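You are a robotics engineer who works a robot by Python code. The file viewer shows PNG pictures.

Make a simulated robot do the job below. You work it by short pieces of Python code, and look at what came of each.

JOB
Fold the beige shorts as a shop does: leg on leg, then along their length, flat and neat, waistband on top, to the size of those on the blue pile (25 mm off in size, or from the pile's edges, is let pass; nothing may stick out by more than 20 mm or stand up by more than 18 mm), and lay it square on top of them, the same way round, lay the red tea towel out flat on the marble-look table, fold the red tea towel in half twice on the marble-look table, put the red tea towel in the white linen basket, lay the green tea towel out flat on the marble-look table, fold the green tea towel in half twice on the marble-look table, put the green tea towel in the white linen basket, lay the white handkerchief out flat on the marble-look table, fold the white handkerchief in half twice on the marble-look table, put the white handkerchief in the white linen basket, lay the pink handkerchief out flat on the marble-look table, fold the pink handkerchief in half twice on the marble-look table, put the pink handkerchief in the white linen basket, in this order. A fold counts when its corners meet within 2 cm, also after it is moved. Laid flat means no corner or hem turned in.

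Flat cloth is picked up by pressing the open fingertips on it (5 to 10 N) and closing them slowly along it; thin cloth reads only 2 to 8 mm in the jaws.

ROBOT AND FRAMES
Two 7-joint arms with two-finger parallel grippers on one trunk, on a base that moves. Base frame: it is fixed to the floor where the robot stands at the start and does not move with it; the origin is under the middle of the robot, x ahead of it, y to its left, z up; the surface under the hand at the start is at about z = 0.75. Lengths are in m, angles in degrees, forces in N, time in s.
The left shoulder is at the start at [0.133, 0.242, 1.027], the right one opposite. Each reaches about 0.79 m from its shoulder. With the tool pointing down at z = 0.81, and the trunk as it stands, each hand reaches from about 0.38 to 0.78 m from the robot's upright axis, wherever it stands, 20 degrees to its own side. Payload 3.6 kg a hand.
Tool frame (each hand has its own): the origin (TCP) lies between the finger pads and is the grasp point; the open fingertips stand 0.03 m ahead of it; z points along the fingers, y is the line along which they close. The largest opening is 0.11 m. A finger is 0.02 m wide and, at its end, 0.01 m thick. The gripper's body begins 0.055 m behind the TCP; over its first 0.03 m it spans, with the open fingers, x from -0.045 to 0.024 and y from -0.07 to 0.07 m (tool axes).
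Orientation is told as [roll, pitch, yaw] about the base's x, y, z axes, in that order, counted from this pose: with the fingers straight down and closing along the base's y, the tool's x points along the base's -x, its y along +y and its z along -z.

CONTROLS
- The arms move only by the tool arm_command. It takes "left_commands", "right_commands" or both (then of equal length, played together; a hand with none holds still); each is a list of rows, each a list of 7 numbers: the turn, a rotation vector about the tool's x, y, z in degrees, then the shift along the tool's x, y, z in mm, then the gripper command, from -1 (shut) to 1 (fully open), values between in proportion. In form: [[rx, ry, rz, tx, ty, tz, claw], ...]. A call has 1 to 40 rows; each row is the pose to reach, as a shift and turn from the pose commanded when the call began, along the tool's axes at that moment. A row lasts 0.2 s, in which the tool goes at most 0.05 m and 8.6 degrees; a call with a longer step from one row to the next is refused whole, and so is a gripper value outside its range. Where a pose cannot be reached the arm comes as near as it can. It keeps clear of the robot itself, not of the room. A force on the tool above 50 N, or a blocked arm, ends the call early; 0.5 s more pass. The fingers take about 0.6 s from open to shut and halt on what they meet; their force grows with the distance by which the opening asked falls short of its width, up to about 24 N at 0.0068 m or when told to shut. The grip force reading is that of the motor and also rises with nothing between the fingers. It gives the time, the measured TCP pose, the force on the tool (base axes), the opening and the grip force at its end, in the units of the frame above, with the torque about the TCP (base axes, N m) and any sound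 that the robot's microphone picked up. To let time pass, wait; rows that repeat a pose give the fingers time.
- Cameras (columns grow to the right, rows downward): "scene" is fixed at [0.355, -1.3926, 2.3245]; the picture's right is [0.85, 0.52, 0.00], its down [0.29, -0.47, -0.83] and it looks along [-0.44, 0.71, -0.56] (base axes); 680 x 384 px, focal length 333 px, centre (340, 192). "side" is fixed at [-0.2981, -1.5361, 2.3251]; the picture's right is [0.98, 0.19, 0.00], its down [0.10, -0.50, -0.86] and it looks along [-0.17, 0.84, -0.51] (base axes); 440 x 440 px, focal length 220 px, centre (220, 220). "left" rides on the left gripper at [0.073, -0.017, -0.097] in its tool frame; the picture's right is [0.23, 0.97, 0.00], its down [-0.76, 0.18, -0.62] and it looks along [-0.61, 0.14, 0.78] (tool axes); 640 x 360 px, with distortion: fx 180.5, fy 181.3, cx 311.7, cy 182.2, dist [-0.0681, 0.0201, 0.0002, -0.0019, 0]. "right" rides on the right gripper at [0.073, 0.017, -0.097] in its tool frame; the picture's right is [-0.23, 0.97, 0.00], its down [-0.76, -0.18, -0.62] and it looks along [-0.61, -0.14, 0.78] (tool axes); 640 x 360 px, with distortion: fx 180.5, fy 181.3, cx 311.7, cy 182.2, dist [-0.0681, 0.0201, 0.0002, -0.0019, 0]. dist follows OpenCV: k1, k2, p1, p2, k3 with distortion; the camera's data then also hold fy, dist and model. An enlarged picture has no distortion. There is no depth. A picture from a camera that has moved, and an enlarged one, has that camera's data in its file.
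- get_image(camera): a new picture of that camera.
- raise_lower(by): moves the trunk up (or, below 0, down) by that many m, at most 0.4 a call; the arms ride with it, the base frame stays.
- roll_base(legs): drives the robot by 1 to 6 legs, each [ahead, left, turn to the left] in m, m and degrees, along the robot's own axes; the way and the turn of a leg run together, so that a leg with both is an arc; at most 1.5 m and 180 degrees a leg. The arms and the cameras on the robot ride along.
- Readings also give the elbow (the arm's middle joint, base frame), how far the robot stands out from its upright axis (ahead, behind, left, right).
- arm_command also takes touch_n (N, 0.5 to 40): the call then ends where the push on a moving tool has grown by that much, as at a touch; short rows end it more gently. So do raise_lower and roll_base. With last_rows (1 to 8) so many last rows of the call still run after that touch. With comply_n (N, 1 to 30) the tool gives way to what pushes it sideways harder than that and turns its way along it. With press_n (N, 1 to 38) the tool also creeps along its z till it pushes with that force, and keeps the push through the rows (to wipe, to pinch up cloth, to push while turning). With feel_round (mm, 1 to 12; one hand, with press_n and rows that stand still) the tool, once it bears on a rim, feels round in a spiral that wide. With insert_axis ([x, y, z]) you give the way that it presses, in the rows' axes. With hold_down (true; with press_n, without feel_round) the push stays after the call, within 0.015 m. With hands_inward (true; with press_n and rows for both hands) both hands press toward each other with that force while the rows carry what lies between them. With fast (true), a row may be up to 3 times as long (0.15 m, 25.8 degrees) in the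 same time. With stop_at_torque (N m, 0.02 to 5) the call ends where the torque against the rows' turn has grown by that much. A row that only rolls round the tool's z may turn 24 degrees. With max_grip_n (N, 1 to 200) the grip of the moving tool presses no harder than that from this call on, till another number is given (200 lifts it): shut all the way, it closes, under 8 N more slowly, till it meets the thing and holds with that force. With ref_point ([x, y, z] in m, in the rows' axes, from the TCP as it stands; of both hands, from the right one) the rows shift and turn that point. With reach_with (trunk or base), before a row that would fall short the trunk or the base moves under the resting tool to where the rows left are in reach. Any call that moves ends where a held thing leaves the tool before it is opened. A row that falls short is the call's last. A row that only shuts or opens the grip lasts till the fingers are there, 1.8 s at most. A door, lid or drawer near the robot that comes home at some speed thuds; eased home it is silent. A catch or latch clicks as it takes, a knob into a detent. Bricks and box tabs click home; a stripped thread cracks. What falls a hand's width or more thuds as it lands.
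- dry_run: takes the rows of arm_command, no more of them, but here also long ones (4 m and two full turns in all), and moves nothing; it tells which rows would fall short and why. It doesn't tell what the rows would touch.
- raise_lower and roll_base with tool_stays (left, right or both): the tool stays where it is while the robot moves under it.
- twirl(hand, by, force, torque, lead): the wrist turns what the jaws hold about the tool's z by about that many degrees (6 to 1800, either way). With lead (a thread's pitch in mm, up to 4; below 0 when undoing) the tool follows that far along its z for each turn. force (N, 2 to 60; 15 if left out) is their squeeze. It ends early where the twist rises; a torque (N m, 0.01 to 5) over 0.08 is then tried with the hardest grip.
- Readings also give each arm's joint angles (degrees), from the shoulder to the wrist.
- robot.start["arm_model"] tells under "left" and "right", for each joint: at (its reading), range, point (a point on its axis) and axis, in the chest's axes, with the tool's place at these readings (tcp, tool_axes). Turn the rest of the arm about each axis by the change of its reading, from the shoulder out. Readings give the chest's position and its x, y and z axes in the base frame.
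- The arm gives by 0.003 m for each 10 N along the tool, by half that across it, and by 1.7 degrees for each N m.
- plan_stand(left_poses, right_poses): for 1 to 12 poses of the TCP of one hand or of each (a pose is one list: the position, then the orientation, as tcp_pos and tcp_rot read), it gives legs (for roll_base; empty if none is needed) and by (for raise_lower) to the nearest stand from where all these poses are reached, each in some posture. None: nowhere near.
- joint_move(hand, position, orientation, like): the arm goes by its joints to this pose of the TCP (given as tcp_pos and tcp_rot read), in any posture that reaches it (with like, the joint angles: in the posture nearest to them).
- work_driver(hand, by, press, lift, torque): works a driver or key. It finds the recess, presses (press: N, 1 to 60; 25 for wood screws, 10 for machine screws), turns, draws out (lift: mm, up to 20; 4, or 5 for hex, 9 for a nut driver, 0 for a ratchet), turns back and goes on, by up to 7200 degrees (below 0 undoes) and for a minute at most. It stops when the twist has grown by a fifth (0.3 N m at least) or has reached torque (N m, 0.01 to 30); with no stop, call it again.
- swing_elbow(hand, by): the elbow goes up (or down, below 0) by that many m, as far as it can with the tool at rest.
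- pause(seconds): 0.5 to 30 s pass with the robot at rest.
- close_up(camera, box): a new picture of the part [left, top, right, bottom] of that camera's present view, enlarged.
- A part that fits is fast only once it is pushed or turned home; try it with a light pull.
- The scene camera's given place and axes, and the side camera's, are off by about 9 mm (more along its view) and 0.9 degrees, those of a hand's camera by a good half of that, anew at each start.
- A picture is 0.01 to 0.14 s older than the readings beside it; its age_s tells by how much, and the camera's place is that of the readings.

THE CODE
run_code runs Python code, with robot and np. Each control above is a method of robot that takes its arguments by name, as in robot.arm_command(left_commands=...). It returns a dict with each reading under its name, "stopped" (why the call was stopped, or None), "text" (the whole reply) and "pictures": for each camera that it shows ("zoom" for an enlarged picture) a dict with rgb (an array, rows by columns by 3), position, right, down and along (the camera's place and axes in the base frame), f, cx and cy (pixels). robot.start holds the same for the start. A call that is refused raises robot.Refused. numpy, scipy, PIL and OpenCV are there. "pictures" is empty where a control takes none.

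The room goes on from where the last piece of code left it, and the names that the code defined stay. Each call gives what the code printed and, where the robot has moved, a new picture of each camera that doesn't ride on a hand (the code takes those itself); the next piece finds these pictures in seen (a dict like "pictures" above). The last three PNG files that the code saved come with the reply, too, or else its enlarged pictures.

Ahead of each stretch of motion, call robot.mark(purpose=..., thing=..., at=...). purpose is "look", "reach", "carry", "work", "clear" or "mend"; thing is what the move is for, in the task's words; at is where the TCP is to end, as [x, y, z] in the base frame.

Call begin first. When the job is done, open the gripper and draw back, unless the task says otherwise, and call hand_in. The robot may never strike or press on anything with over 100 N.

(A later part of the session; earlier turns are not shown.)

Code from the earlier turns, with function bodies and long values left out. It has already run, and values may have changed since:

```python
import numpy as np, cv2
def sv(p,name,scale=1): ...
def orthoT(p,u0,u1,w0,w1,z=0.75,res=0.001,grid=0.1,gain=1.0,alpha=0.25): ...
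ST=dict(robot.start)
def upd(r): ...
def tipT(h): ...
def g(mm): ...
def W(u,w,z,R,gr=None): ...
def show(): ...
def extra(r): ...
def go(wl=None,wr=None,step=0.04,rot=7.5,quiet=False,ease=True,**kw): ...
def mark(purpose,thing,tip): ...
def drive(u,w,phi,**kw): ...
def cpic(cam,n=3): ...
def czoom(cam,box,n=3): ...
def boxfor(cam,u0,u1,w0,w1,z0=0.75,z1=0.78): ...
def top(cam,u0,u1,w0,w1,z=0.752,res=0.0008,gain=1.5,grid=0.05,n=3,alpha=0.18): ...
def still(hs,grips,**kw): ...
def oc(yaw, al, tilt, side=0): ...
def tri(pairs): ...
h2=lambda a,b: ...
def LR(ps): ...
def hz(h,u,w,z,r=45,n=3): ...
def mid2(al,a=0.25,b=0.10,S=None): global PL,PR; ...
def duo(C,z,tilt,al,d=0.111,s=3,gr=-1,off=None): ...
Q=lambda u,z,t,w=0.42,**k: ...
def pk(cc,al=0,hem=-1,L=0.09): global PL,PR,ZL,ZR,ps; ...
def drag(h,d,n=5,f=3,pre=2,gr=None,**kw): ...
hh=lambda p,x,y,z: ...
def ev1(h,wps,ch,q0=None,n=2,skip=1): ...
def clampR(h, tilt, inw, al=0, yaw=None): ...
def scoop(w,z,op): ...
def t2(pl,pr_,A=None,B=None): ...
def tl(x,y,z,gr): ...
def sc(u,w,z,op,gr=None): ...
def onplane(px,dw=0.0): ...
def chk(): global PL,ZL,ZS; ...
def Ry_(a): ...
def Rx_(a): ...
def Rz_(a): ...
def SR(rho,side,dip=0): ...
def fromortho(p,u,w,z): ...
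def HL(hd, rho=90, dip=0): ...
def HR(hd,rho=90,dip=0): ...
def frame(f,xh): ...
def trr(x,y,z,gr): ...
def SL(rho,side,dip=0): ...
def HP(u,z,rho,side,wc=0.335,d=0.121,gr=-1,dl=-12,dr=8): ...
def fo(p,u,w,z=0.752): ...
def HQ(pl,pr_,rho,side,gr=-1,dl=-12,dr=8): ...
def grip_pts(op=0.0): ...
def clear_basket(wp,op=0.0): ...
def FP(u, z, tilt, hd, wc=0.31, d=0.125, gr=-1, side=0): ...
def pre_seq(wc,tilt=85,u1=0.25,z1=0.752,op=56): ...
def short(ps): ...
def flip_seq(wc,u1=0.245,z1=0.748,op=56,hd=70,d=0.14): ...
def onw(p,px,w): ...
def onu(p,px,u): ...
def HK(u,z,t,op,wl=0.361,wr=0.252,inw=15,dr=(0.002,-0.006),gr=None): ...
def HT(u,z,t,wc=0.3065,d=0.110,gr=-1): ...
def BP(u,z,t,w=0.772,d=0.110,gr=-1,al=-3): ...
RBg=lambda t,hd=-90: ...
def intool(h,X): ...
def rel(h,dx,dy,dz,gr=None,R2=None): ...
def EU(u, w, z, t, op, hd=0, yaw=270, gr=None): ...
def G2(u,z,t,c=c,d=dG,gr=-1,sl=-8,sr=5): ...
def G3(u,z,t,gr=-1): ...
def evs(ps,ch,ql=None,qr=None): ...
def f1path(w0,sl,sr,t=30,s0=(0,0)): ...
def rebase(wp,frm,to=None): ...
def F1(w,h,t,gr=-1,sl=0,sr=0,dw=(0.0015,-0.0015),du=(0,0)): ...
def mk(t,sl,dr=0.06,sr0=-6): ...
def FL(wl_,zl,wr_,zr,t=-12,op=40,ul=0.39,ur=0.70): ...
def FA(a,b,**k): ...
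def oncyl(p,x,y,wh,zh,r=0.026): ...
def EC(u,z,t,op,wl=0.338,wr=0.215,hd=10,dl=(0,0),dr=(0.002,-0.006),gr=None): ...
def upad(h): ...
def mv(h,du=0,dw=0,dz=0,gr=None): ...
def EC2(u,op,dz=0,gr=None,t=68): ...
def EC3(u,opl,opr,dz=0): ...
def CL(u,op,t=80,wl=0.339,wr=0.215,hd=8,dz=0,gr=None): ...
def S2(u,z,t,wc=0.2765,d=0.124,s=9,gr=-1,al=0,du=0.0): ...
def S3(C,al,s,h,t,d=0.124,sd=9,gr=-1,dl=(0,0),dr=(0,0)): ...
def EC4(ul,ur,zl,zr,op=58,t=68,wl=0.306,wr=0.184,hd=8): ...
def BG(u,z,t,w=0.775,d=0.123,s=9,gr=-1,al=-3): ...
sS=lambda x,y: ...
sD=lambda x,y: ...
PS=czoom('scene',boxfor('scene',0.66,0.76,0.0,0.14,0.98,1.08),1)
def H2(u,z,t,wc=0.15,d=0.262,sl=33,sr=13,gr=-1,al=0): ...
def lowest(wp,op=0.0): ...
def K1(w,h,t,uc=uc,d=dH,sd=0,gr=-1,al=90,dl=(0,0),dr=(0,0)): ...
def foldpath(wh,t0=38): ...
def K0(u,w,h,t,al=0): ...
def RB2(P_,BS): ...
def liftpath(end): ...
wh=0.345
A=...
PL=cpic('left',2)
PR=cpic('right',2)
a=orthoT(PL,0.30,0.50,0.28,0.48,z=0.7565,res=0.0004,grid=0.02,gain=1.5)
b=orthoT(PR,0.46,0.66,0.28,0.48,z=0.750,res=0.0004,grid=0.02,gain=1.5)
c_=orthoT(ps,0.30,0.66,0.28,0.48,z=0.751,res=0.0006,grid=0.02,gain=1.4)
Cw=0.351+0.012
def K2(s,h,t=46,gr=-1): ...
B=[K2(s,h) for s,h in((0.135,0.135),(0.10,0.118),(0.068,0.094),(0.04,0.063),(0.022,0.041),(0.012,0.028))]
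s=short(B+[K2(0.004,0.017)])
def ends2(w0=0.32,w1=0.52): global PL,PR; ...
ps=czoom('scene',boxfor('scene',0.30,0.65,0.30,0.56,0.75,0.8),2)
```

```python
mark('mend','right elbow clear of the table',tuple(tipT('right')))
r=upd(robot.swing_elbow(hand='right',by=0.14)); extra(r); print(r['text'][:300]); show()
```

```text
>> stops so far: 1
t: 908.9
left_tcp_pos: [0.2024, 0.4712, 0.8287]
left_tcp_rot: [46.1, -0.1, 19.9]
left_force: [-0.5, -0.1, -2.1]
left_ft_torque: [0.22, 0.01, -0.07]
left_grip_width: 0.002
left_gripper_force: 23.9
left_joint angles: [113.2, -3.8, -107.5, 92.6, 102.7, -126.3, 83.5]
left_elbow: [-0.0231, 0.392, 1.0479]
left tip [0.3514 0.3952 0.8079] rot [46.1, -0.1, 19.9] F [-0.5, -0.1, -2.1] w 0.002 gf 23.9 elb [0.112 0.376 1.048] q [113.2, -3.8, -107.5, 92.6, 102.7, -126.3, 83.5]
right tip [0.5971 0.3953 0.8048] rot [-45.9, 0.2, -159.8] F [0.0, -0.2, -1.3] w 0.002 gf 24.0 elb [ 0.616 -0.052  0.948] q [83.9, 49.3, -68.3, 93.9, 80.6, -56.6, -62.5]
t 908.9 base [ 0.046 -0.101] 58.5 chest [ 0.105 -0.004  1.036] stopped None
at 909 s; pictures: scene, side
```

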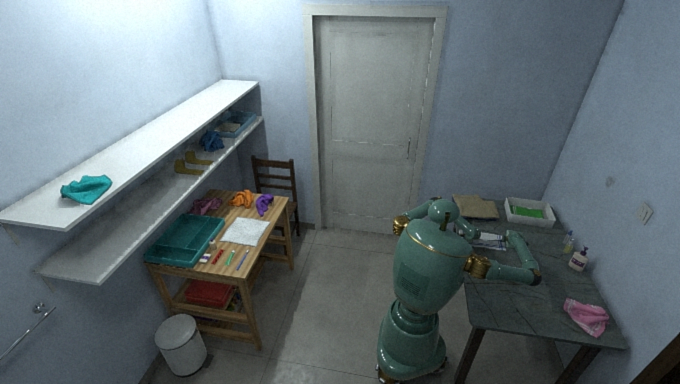

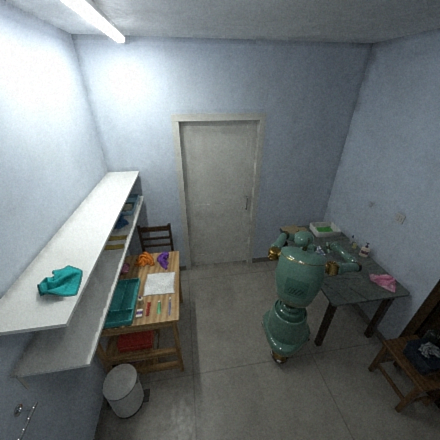

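```python
Cw=0.363
def K2(s,h,t=46,gr=-1): return K1(Cw+s,h,t,uc=0.4718,d=0.245,gr=gr,dl=(0,-0.0025),dr=(0,0.0025))
B=[K2(0.017,0.049),K2(0.008,0.033),K2(0.003,0.019)]
s=short(B); print(s); assert s[1]=='--'
mark('work','white handkerchief, first fold',(0.349,Cw+0.003,0.774))
go(*LR(B),step=0.012,rot=5)
ends2()
ps=czoom('scene',boxfor('scene',0.30,0.65,0.30,0.56,0.75,0.8),2); sv(np.clip(ps['rgb']*1.3,0,255),'b.png',2)
ZL=hz('left',0.335,0.39,0.76,r=50); ZR=hz('right',0.605,0.39,0.755,r=50); sv(np.clip(np.vstack([ZL['rgb'],ZR['rgb']])*1.4,0,255),'c.png',1.5)
```

```text
(3, '--', 'every row is in reach')
  >> left joints allow a turn about the tool's z of: [270.0, -90.0] | right joints allow a turn about the tool's z of: [240.0, -110.0] | stops so far: 1
left tip [0.3491 0.3638 0.7741] rot [46.1, -0.1, 20.0] F [-0.3, 0.1, -2.1] w 0.002 gf 24.2 elb [0.13  0.362 1.034] q [110.9, -8.1, -111.4, 92.9, 102.7, -125.7, 89.5]
right tip [0.5939 0.3681 0.7683] rot [-45.9, -0.3, -159.8] F [-0.2, 0.1, -1.3] w 0.002 gf 24.3 elb [ 0.617 -0.079  0.935] q [78.2, 53.1, -68.4, 97.9, 76.0, -51.6, -62.3]
t 910.6 base [ 0.046 -0.101] 58.5 chest [ 0.105 -0.004  1.036] stopped None
at 911 s; pictures: scene, side, a.png, b.png, c.png
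```

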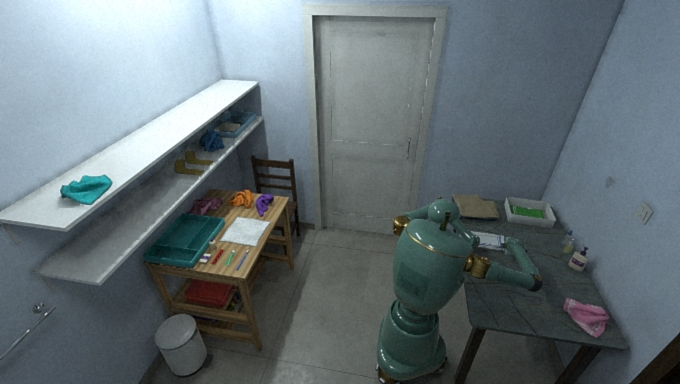

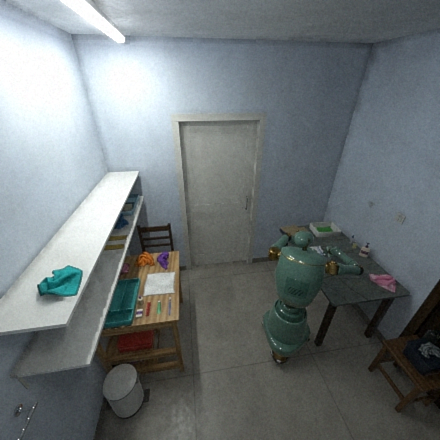

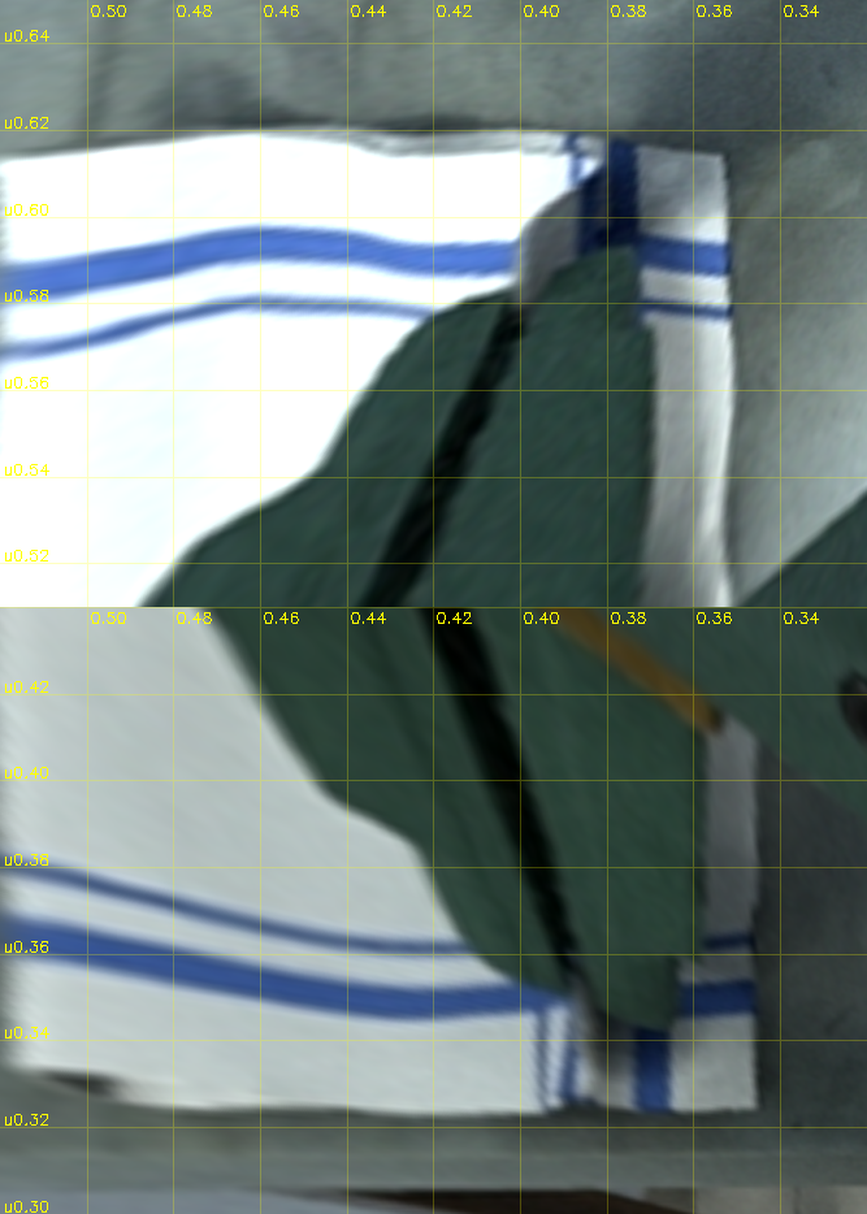

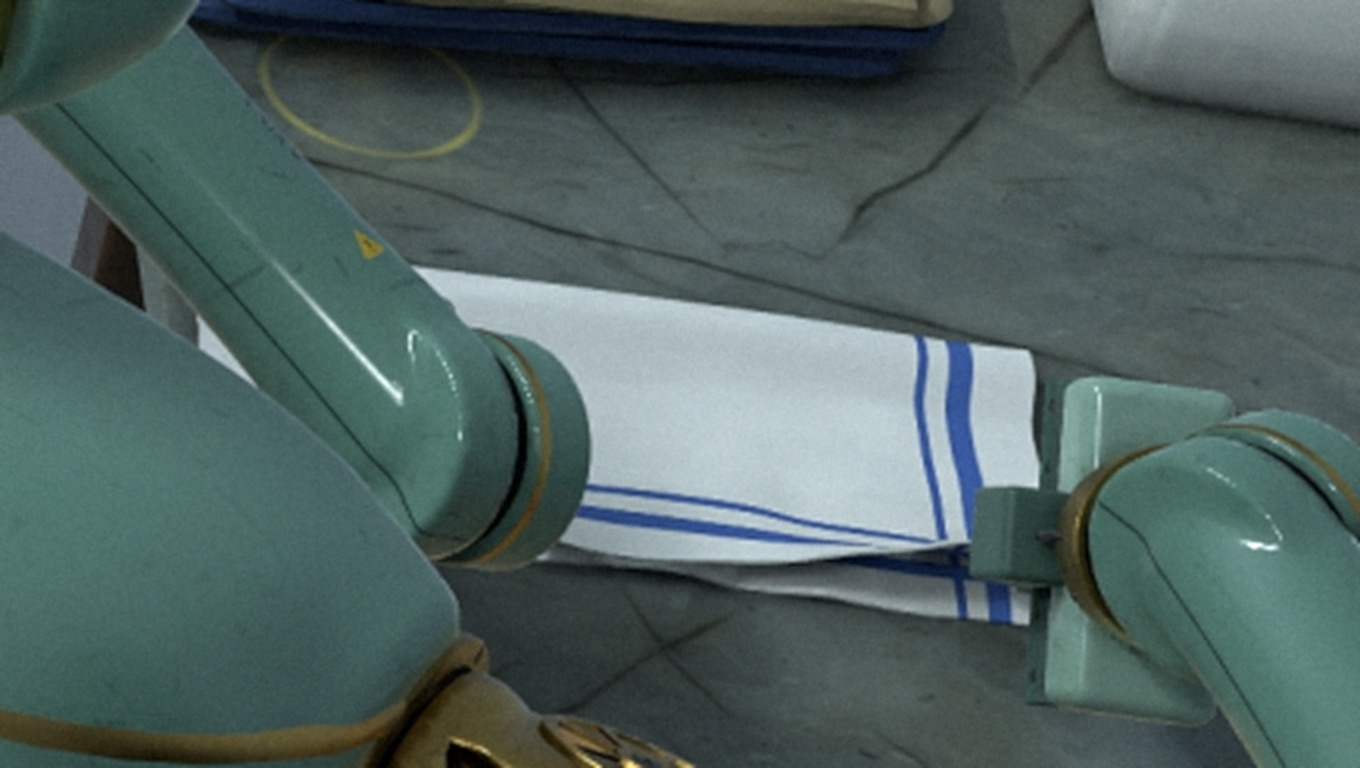

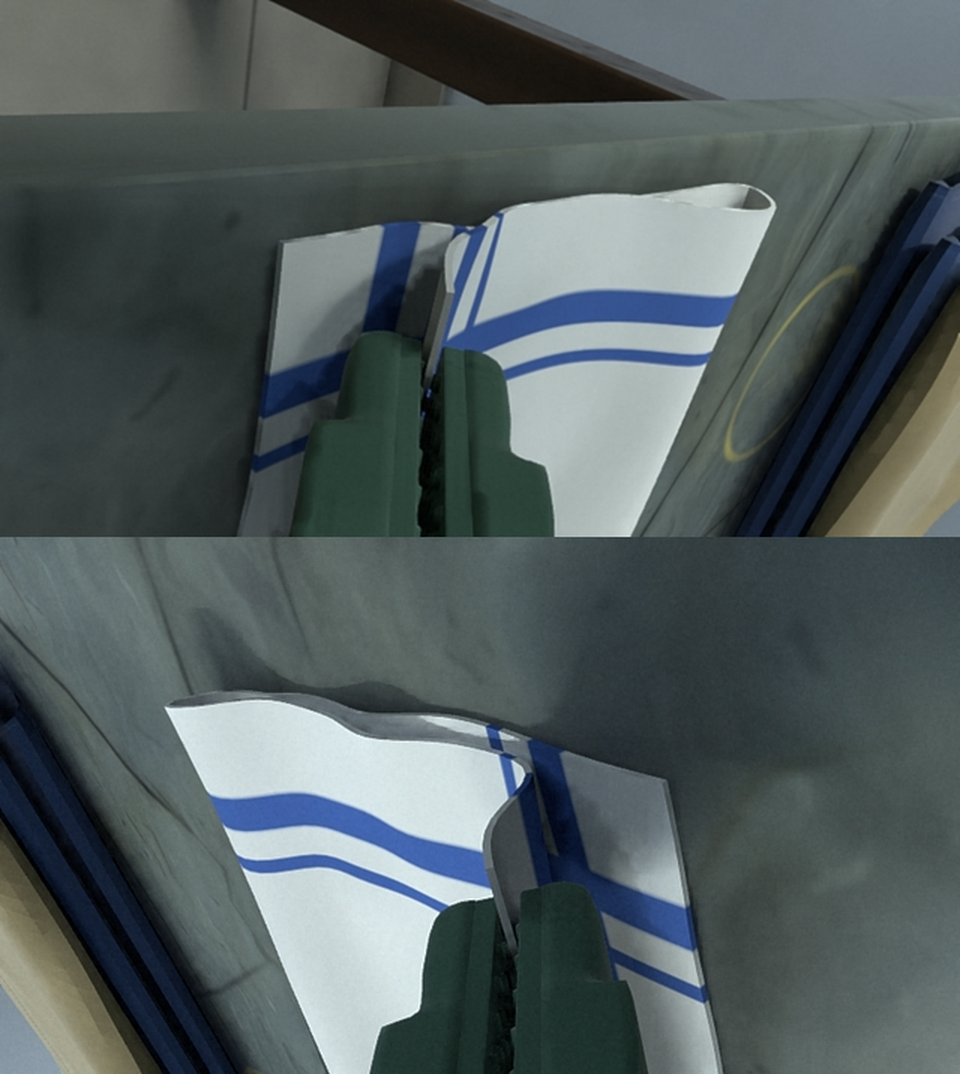

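```python
go([mv('left',dw=-7.5,dz=-1.5)],[mv('right',dz=-1.5)],step=0.01,quiet=True)
mark('clear','white handkerchief',(0.349,0.31,0.83))
still(['left','right'],[g(13.5),g(13.5)])
a0=(mv('left',dw=-16,dz=7,gr=g(14)),mv('right',dw=-16,dz=7,gr=g(14)))
a1=(mv('left',dw=-32,dz=26,gr=g(16)),mv('right',dw=-32,dz=26,gr=g(16)))
a2=(mv('left',dw=-36,dz=65,gr=g(24)),mv('right',dw=-36,dz=65,gr=g(24)))
s=short([a0,a1,a2]); print(s); assert s[1]=='--'
go(*LR([a0,a1,a2]),step=0.02)
ends2()
ZL=hz('left',0.335,0.40,0.76,r=45); ZR=hz('right',0.605,0.40,0.755,r=45); sv(np.clip(np.vstack([ZL['rgb'],ZR['rgb']])*1.3,0,255),'c.png',1.5)
```

```text
>> left joints allow a turn about the tool's z of: [270.0, -80.0] | right joints allow a turn about the tool's z of: [240.0, -110.0] | stops so far: 1
  >> left_mean force: [-0.28, 0.01, -1.99] | right_mean force: [-0.28, -0.39, -1.43] | left joints allow a turn about the tool's z of: [270.0, -80.0] | right joints allow a turn about the tool's z of: [240.0, -110.0] | stops so far: 1
(4, '--', 'every row is in reach')
  >> left joints allow a turn about the tool's z of: [280.0, -90.0] | right joints allow a turn about the tool's z of: [230.0, -110.0] | stops so far: 1
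left tip [0.3493 0.3199 0.8373] rot [46.1, 0.1, 19.8] F [-0.2, -0.1, -2.0] w 0.023 gf 0.0 elb [0.143 0.339 1.09 ] q [121.4, -12.3, -107.5, 97.0, 117.9, -130.6, 96.2]
right tip [0.594  0.3322 0.8315] rot [-45.9, 0.0, -160.0] F [-0.1, -0.2, -1.5] w 0.023 gf 0.1 elb [ 0.627 -0.113  0.966] q [82.8, 61.1, -66.1, 108.2, 83.0, -58.7, -58.0]
t 914.1 base [ 0.046 -0.101] 58.5 chest [ 0.105 -0.004  1.036] stopped None
at 914 s; pictures: scene, side, a.png, c.png
```

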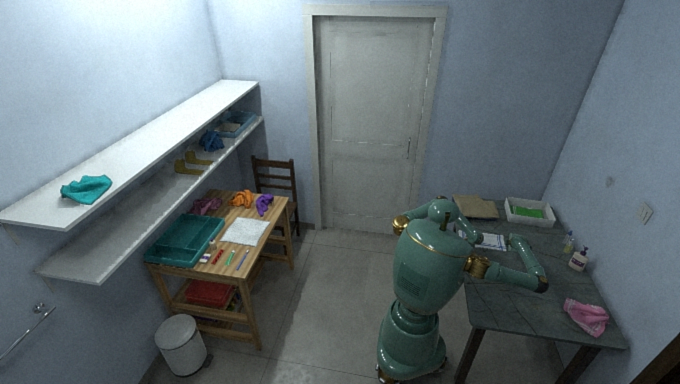

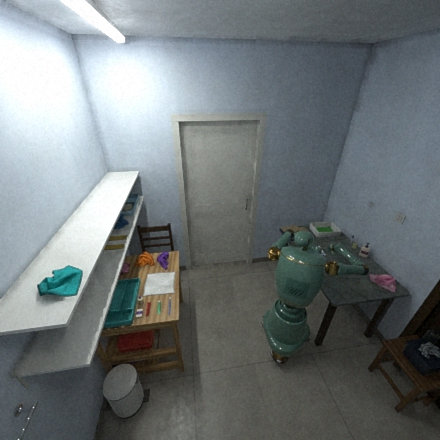

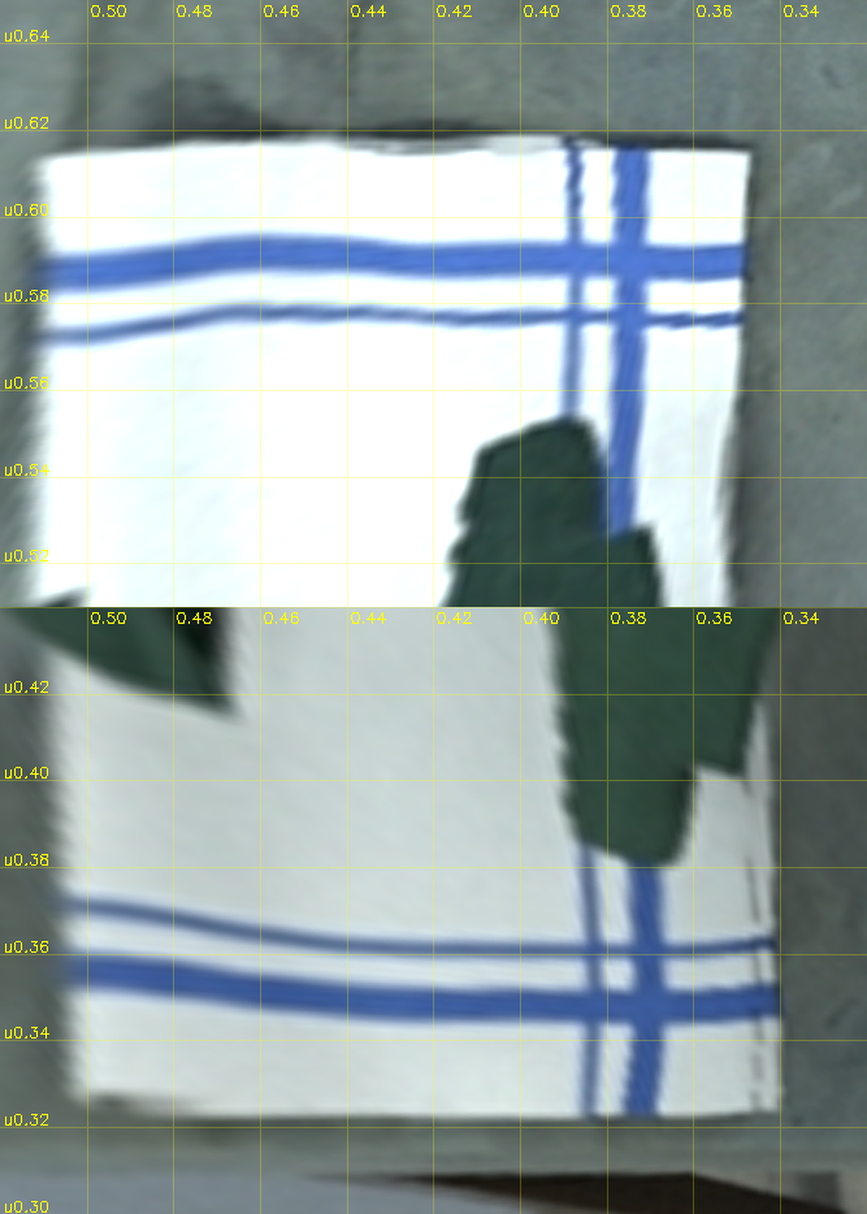

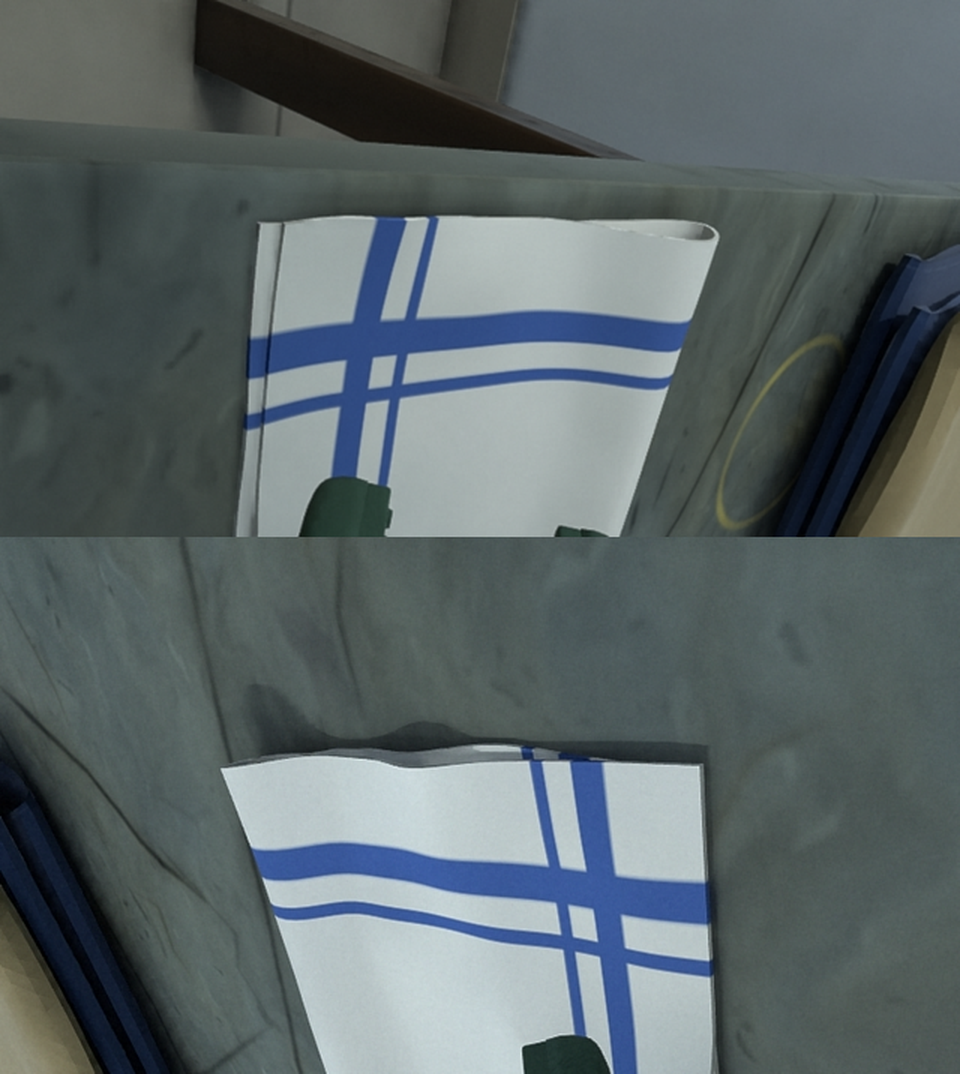

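```python
mark('reach','white handkerchief near end',(0.30,0.47,0.78))
drive(-0.242,0.417,0)
im=top('scene',0.28,0.66,0.29,0.55,z=0.752,res=0.0005,n=2,gain=1.2,grid=0.02); sv(im,'a.png',1.3)
```

```text
>> stops so far: 1 | cut short: leg 1
left tip [0.268  0.3928 0.837 ] rot [46.1, 0.1, -37.7] F [-0.2, 0.5, -2.2] w 0.023 gf 0.1 elb [0.173 0.577 1.089] q [121.4, -12.4, -107.5, 97.0, 117.9, -130.6, 96.2]
right tip [0.4095 0.1931 0.832 ] rot [-45.9, 0.0, 142.5] F [-0.2, 0.3, -1.6] w 0.023 gf 0.1 elb [ 0.052 -0.075  0.966] q [82.8, 61.1, -66.1, 108.3, 83.0, -58.8, -57.9]
t 917.4 base [-0.25   0.419] 1.0 chest [-0.136  0.424  1.036] stopped None
at 917 s; pictures: scene, side, a.png
```

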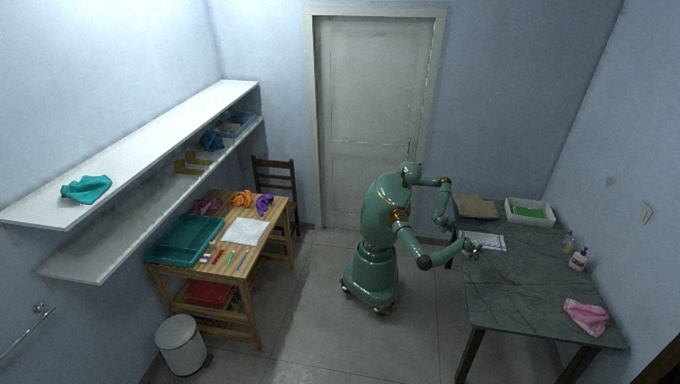

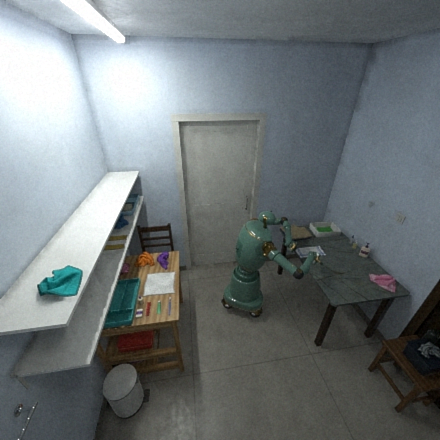

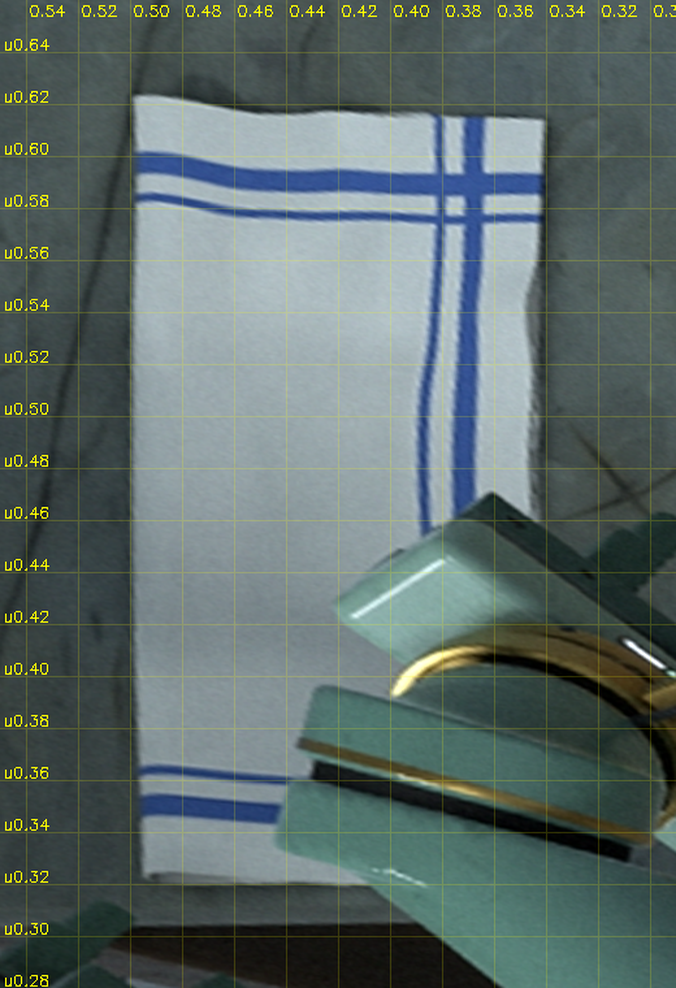

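```python
wl_,wr_=0.476,0.364
p1=(W(0.285,0.44,0.825,oc(270,12,56),g(38)),W(0.335,0.28,0.828,oc(-270,22,56),g(38)))
p2=EC4(0.300,0.300,0.803,0.80,op=54,wl=0.472,wr=0.35,hd=10)
p3=EC4(0.318,0.319,0.778,0.771,wl=wl_,wr=wr_,hd=10)
ps_=[p1,p2,p3]
nxt=[EC4(0.342,0.343,0.769,0.7625,wl=wl_,wr=wr_,hd=10),EC4(0.319,0.32,0.757,0.75,wl=wl_,wr=wr_,hd=10),CL(0.3105,58,80,wl_,wr_,hd=10)]
s=short(ps_+nxt); print(s); print([(lowest(a,0.05),lowest(b,0.05)) for a,b in ps_])
assert s[1]=='--'
mark('reach','white handkerchief near end',(0.318,wl_,0.778))
go(*LR(ps_),step=0.025,rot=6)
ZL=hz('left',0.325,0.47,0.757,r=45); ZR=hz('right',0.325,0.365,0.751,r=45)
sv(np.clip(ZL['rgb']*1.3,0,255),'a.png',2); sv(np.clip(ZR['rgb']*1.3,0,255),'b.png',2)
ps=czoom('scene',boxfor('scene',0.28,0.46,0.32,0.52),2); sv(np.clip(ps['rgb']*1.2,0,255),'c.png',2)
```

```text
(12, '--', 'every row is in reach')
[(0.854, 0.799), (None, None), (0.7743, 0.7673)]
  >> left joints allow a turn about the tool's z of: [260.0, -230.0] | right joints allow a turn about the tool's z of: [180.0, -260.0] | stops so far: 1
left tip [0.3071 0.4776 0.7501] rot [68.1, 0.0, -79.9] F [0.7, 0.6, -2.5] w 0.058 gf 0.1 elb [0.179 0.741 0.994] q [105.0, 17.3, -130.0, 123.1, 33.0, -109.5, 69.3]
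right tip [0.3079 0.3613 0.7441] rot [-68.3, -0.1, 120.0] F [-0.2, -0.4, -1.7] w 0.058 gf 0.1 elb [0.059 0.04  0.81 ] q [54.9, 32.6, -78.5, 124.1, 4.7, -93.8, 15.4]
t 920.3 base [-0.249  0.42 ] 1.4 chest [-0.137  0.423  1.036] stopped None
at 920 s; pictures: scene, side, a.png, b.png, c.png
```

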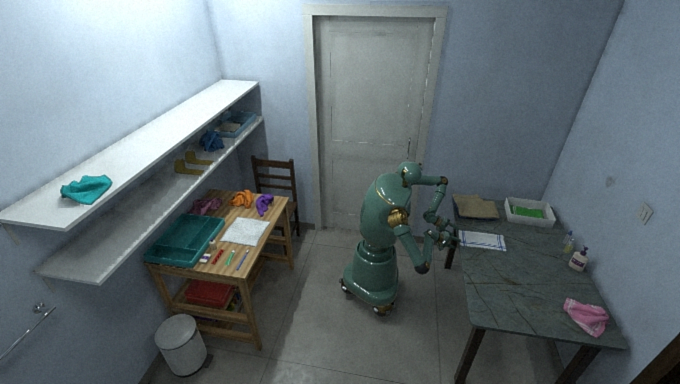

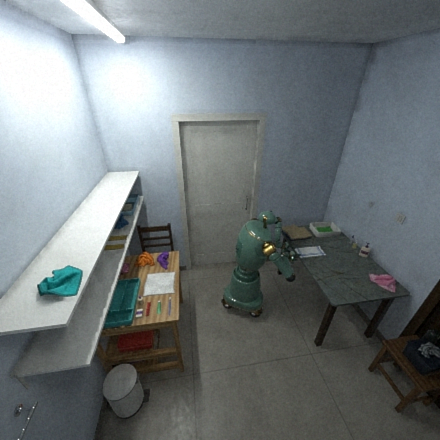

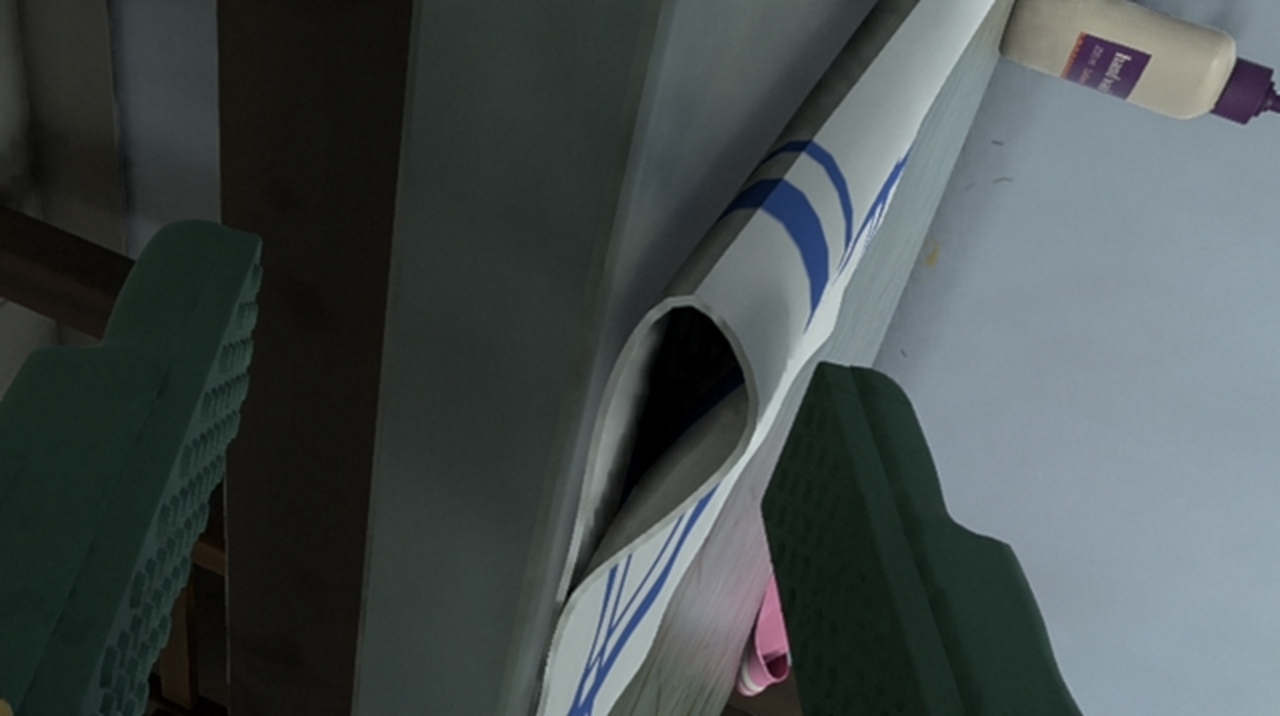

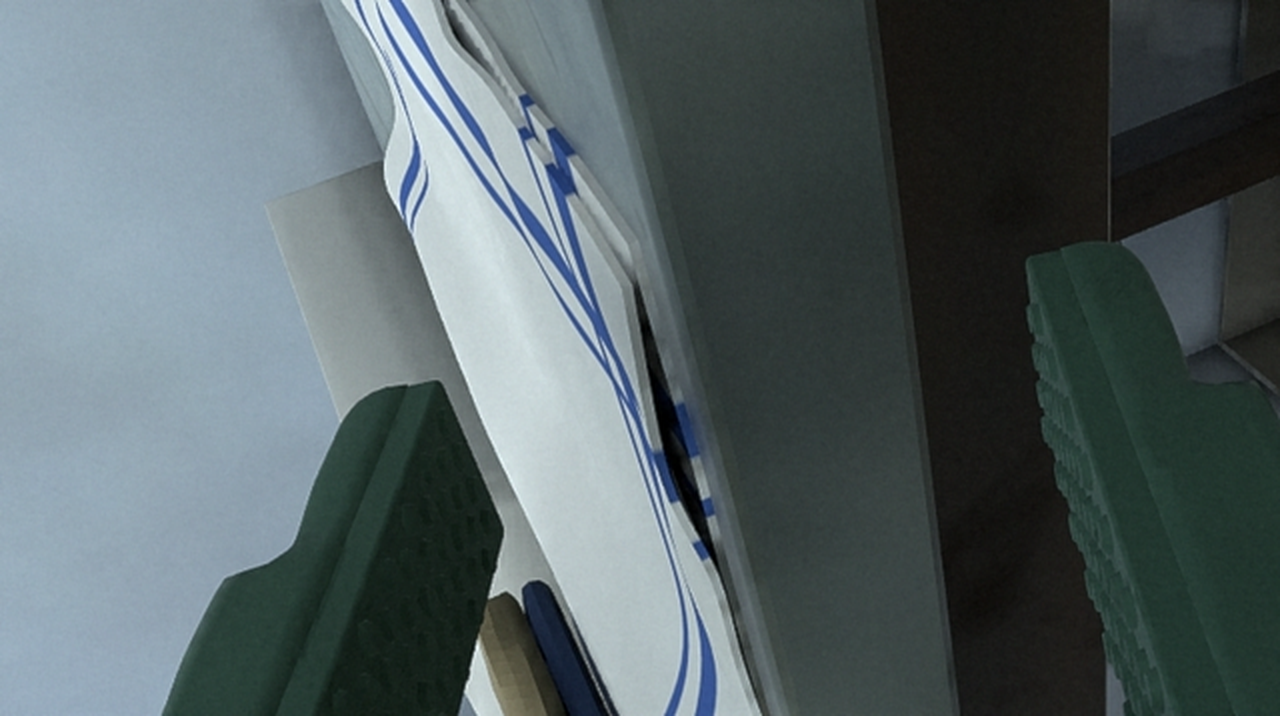

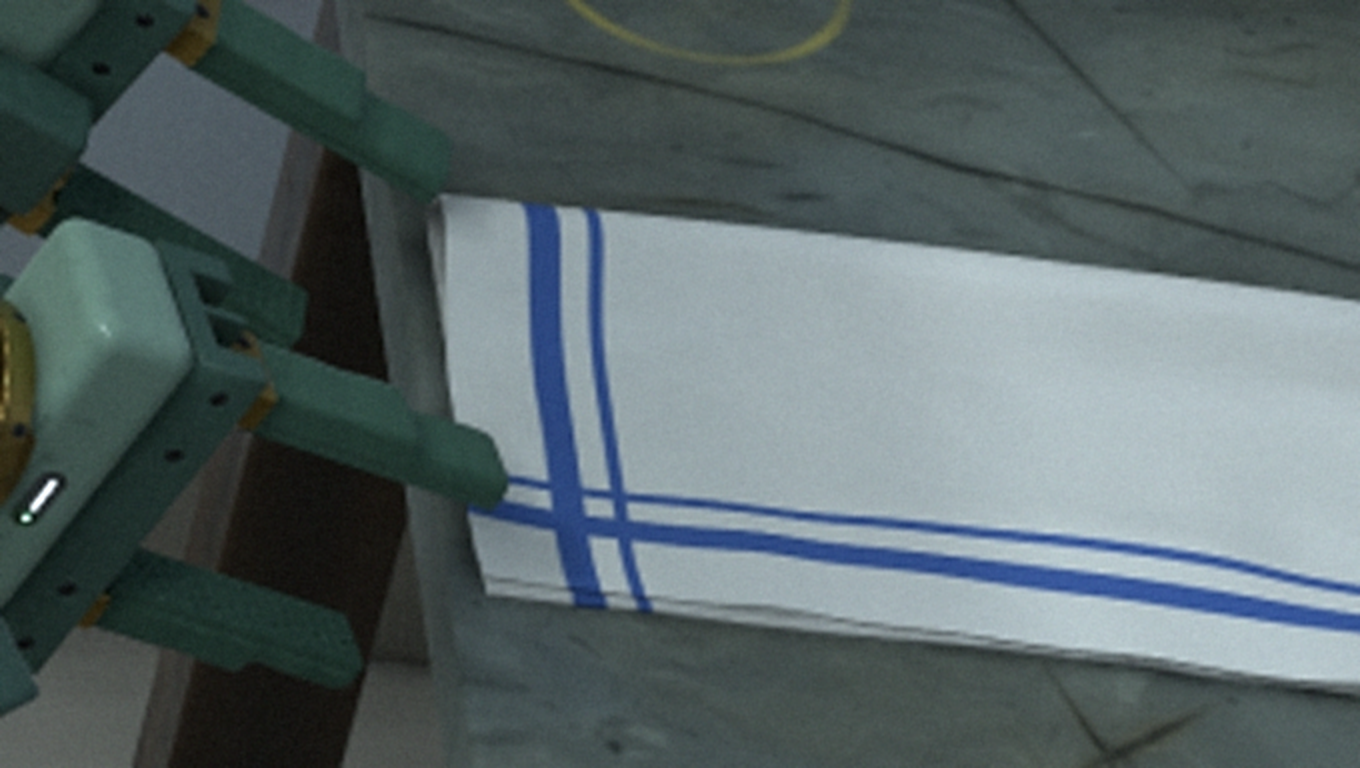

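```python
print('L fold',t2((685,300),(440,197),ZL,ps),onu(ZL,(685,300),0.322))
print('L top',onu(ZL,(755,410),0.322),'L low',onu(ZL,(598,440),0.322))
print('R corner up',t2((631,287),(484,579),ZR,ps),onu(ZR,(631,287),0.322),'low',t2((637,243),(487,595),ZR,ps),onu(ZR,(637,243),0.322))
print('edgeL',onu(ZL,(590,350),0.314),'edgeR',onu(ZR,(680,320),0.3155))
```

```text
L fold (array([0.3224, 0.4832, 0.7606]), array([0.3, 0.3])) [0.322  0.4837 0.7609]
L top [0.322  0.4736 0.7724] L low [0.322  0.4601 0.7556]
R corner up (array([0.3231, 0.35  , 0.7492]), array([2.8, 2.8])) [0.322  0.3517 0.7511] low (array([0.3241, 0.3461, 0.7472]), array([2.6, 2.6])) [0.322  0.347  0.7493]
edgeL [0.314  0.4785 0.7538] edgeR [0.3155 0.3532 0.7483]
at 920 s; pictures: none, as the robot has not moved
```

```python
wl_,wr_=0.472,0.366
ps_=[EC4(0.334,0.334,0.7765,0.768,wl=wl_,wr=wr_,hd=11),EC4(0.342,0.343,0.771,0.762,wl=wl_,wr=wr_,hd=11),EC4(0.342,0.343,0.762,0.7555,wl=wl_,wr=wr_,hd=11)]
s=short(ps_+[CL(0.3105,58,80,wl_,wr_,hd=11)]); print(s); assert s[1]=='--'
mark('reach','white handkerchief near end',(0.342,wl_,0.757))
go(*LR(ps_),step=0.01,quiet=True)
F0={h:np.array(ST[h+'_force']) for h in('left','right')}; print(F0,upad('left'),upad('right'))
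r=go([mv('left',dz=-8.5)],[mv('right',dz=-8.5)],step=0.0014,ease=False,touch_n=2,quiet=True)
print(r['stopped'],upad('left'),upad('right'),{h:np.round(np.array(ST[h+'_force'])-F0[h],1) for h in F0})
```

```text
(4, '--', 'every row is in reach')
  >> left joints allow a turn about the tool's z of: [250.0, -230.0] | right joints allow a turn about the tool's z of: [180.0, -250.0] | stops so far: 1
{'left': array([ 1.1,  0.7, -2.5]), 'right': array([-0.2, -0.2, -1.3])} [0.3433 0.4719 0.7619] [0.3438 0.3665 0.7552]
  >> left joints allow a turn about the tool's z of: [250.0, -230.0] | right joints allow a turn about the tool's z of: [180.0, -250.0] | stops so far: 1 | stopped in row 6 (left hand): the force on the tool changed by as much as was asked; the commanded pose now lies on the row's line, as far along as the tool got
stopped in row 6 (left hand): the force on the tool changed by as much as was asked; the commanded pose now lies on the row's line, as far along as the tool got [0.3435 0.4717 0.758 ] [0.3433 0.3662 0.7509] {'left': array([-0.1,  0.1,  1.1]), 'right': array([ 0. , -0.1,  0.4])}
at 923 s; pictures: scene, side
```

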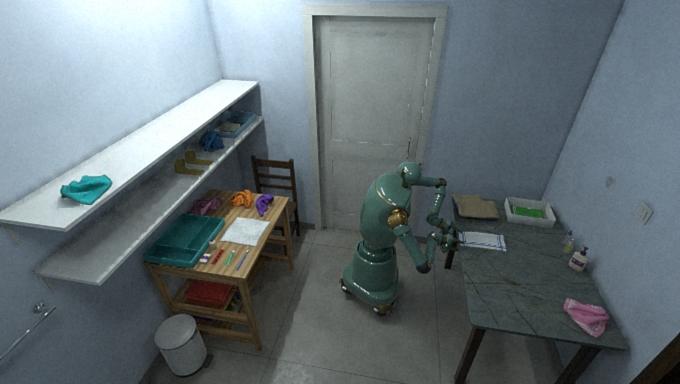

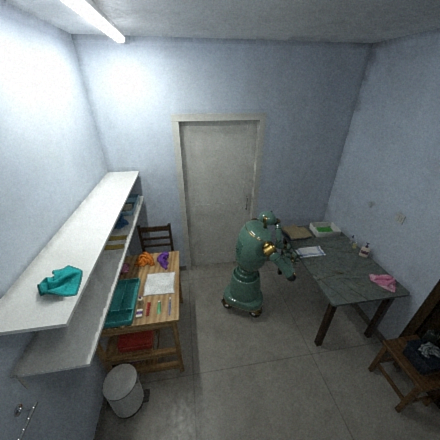

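```python
mark('work','white handkerchief, slide end to the edge',(0.319,wl_,0.757))
go([mv('left',dz=-1.0),mv('left',du=-3,dz=-1.1),mv('left',du=-24,dz=-1.1)],[mv('right',dz=-1.4),mv('right',du=-3,dz=-1.5),mv('right',du=-23,dz=-1.5)],step=0.004,ease=False,quiet=True)
print(upad('left'),upad('right'),{h:np.round(np.array(ST[h+'_force'])-F0[h],1) for h in F0})
ZL=hz('left',0.31,0.47,0.752,r=45); ZR=hz('right',0.31,0.365,0.747,r=45)
sv(np.clip(ZL['rgb']*1.3,0,255),'a.png',2); sv(np.clip(ZR['rgb']*1.3,0,255),'b.png',2)
ps=czoom('scene',boxfor('scene',0.28,0.46,0.32,0.52),2); sv(np.clip(ps['rgb']*1.2,0,255),'c.png',2)
```

```text
>> left joints allow a turn about the tool's z of: [260.0, -230.0] | right joints allow a turn about the tool's z of: [190.0, -260.0] | stops so far: 1
[0.3192 0.472  0.7574] [0.3196 0.3663 0.7506] {'left': array([0.3, 0.1, 2.1]), 'right': array([0.2, 0.2, 1.6])}
at 925 s; pictures: scene, side, a.png, b.png, c.png
```

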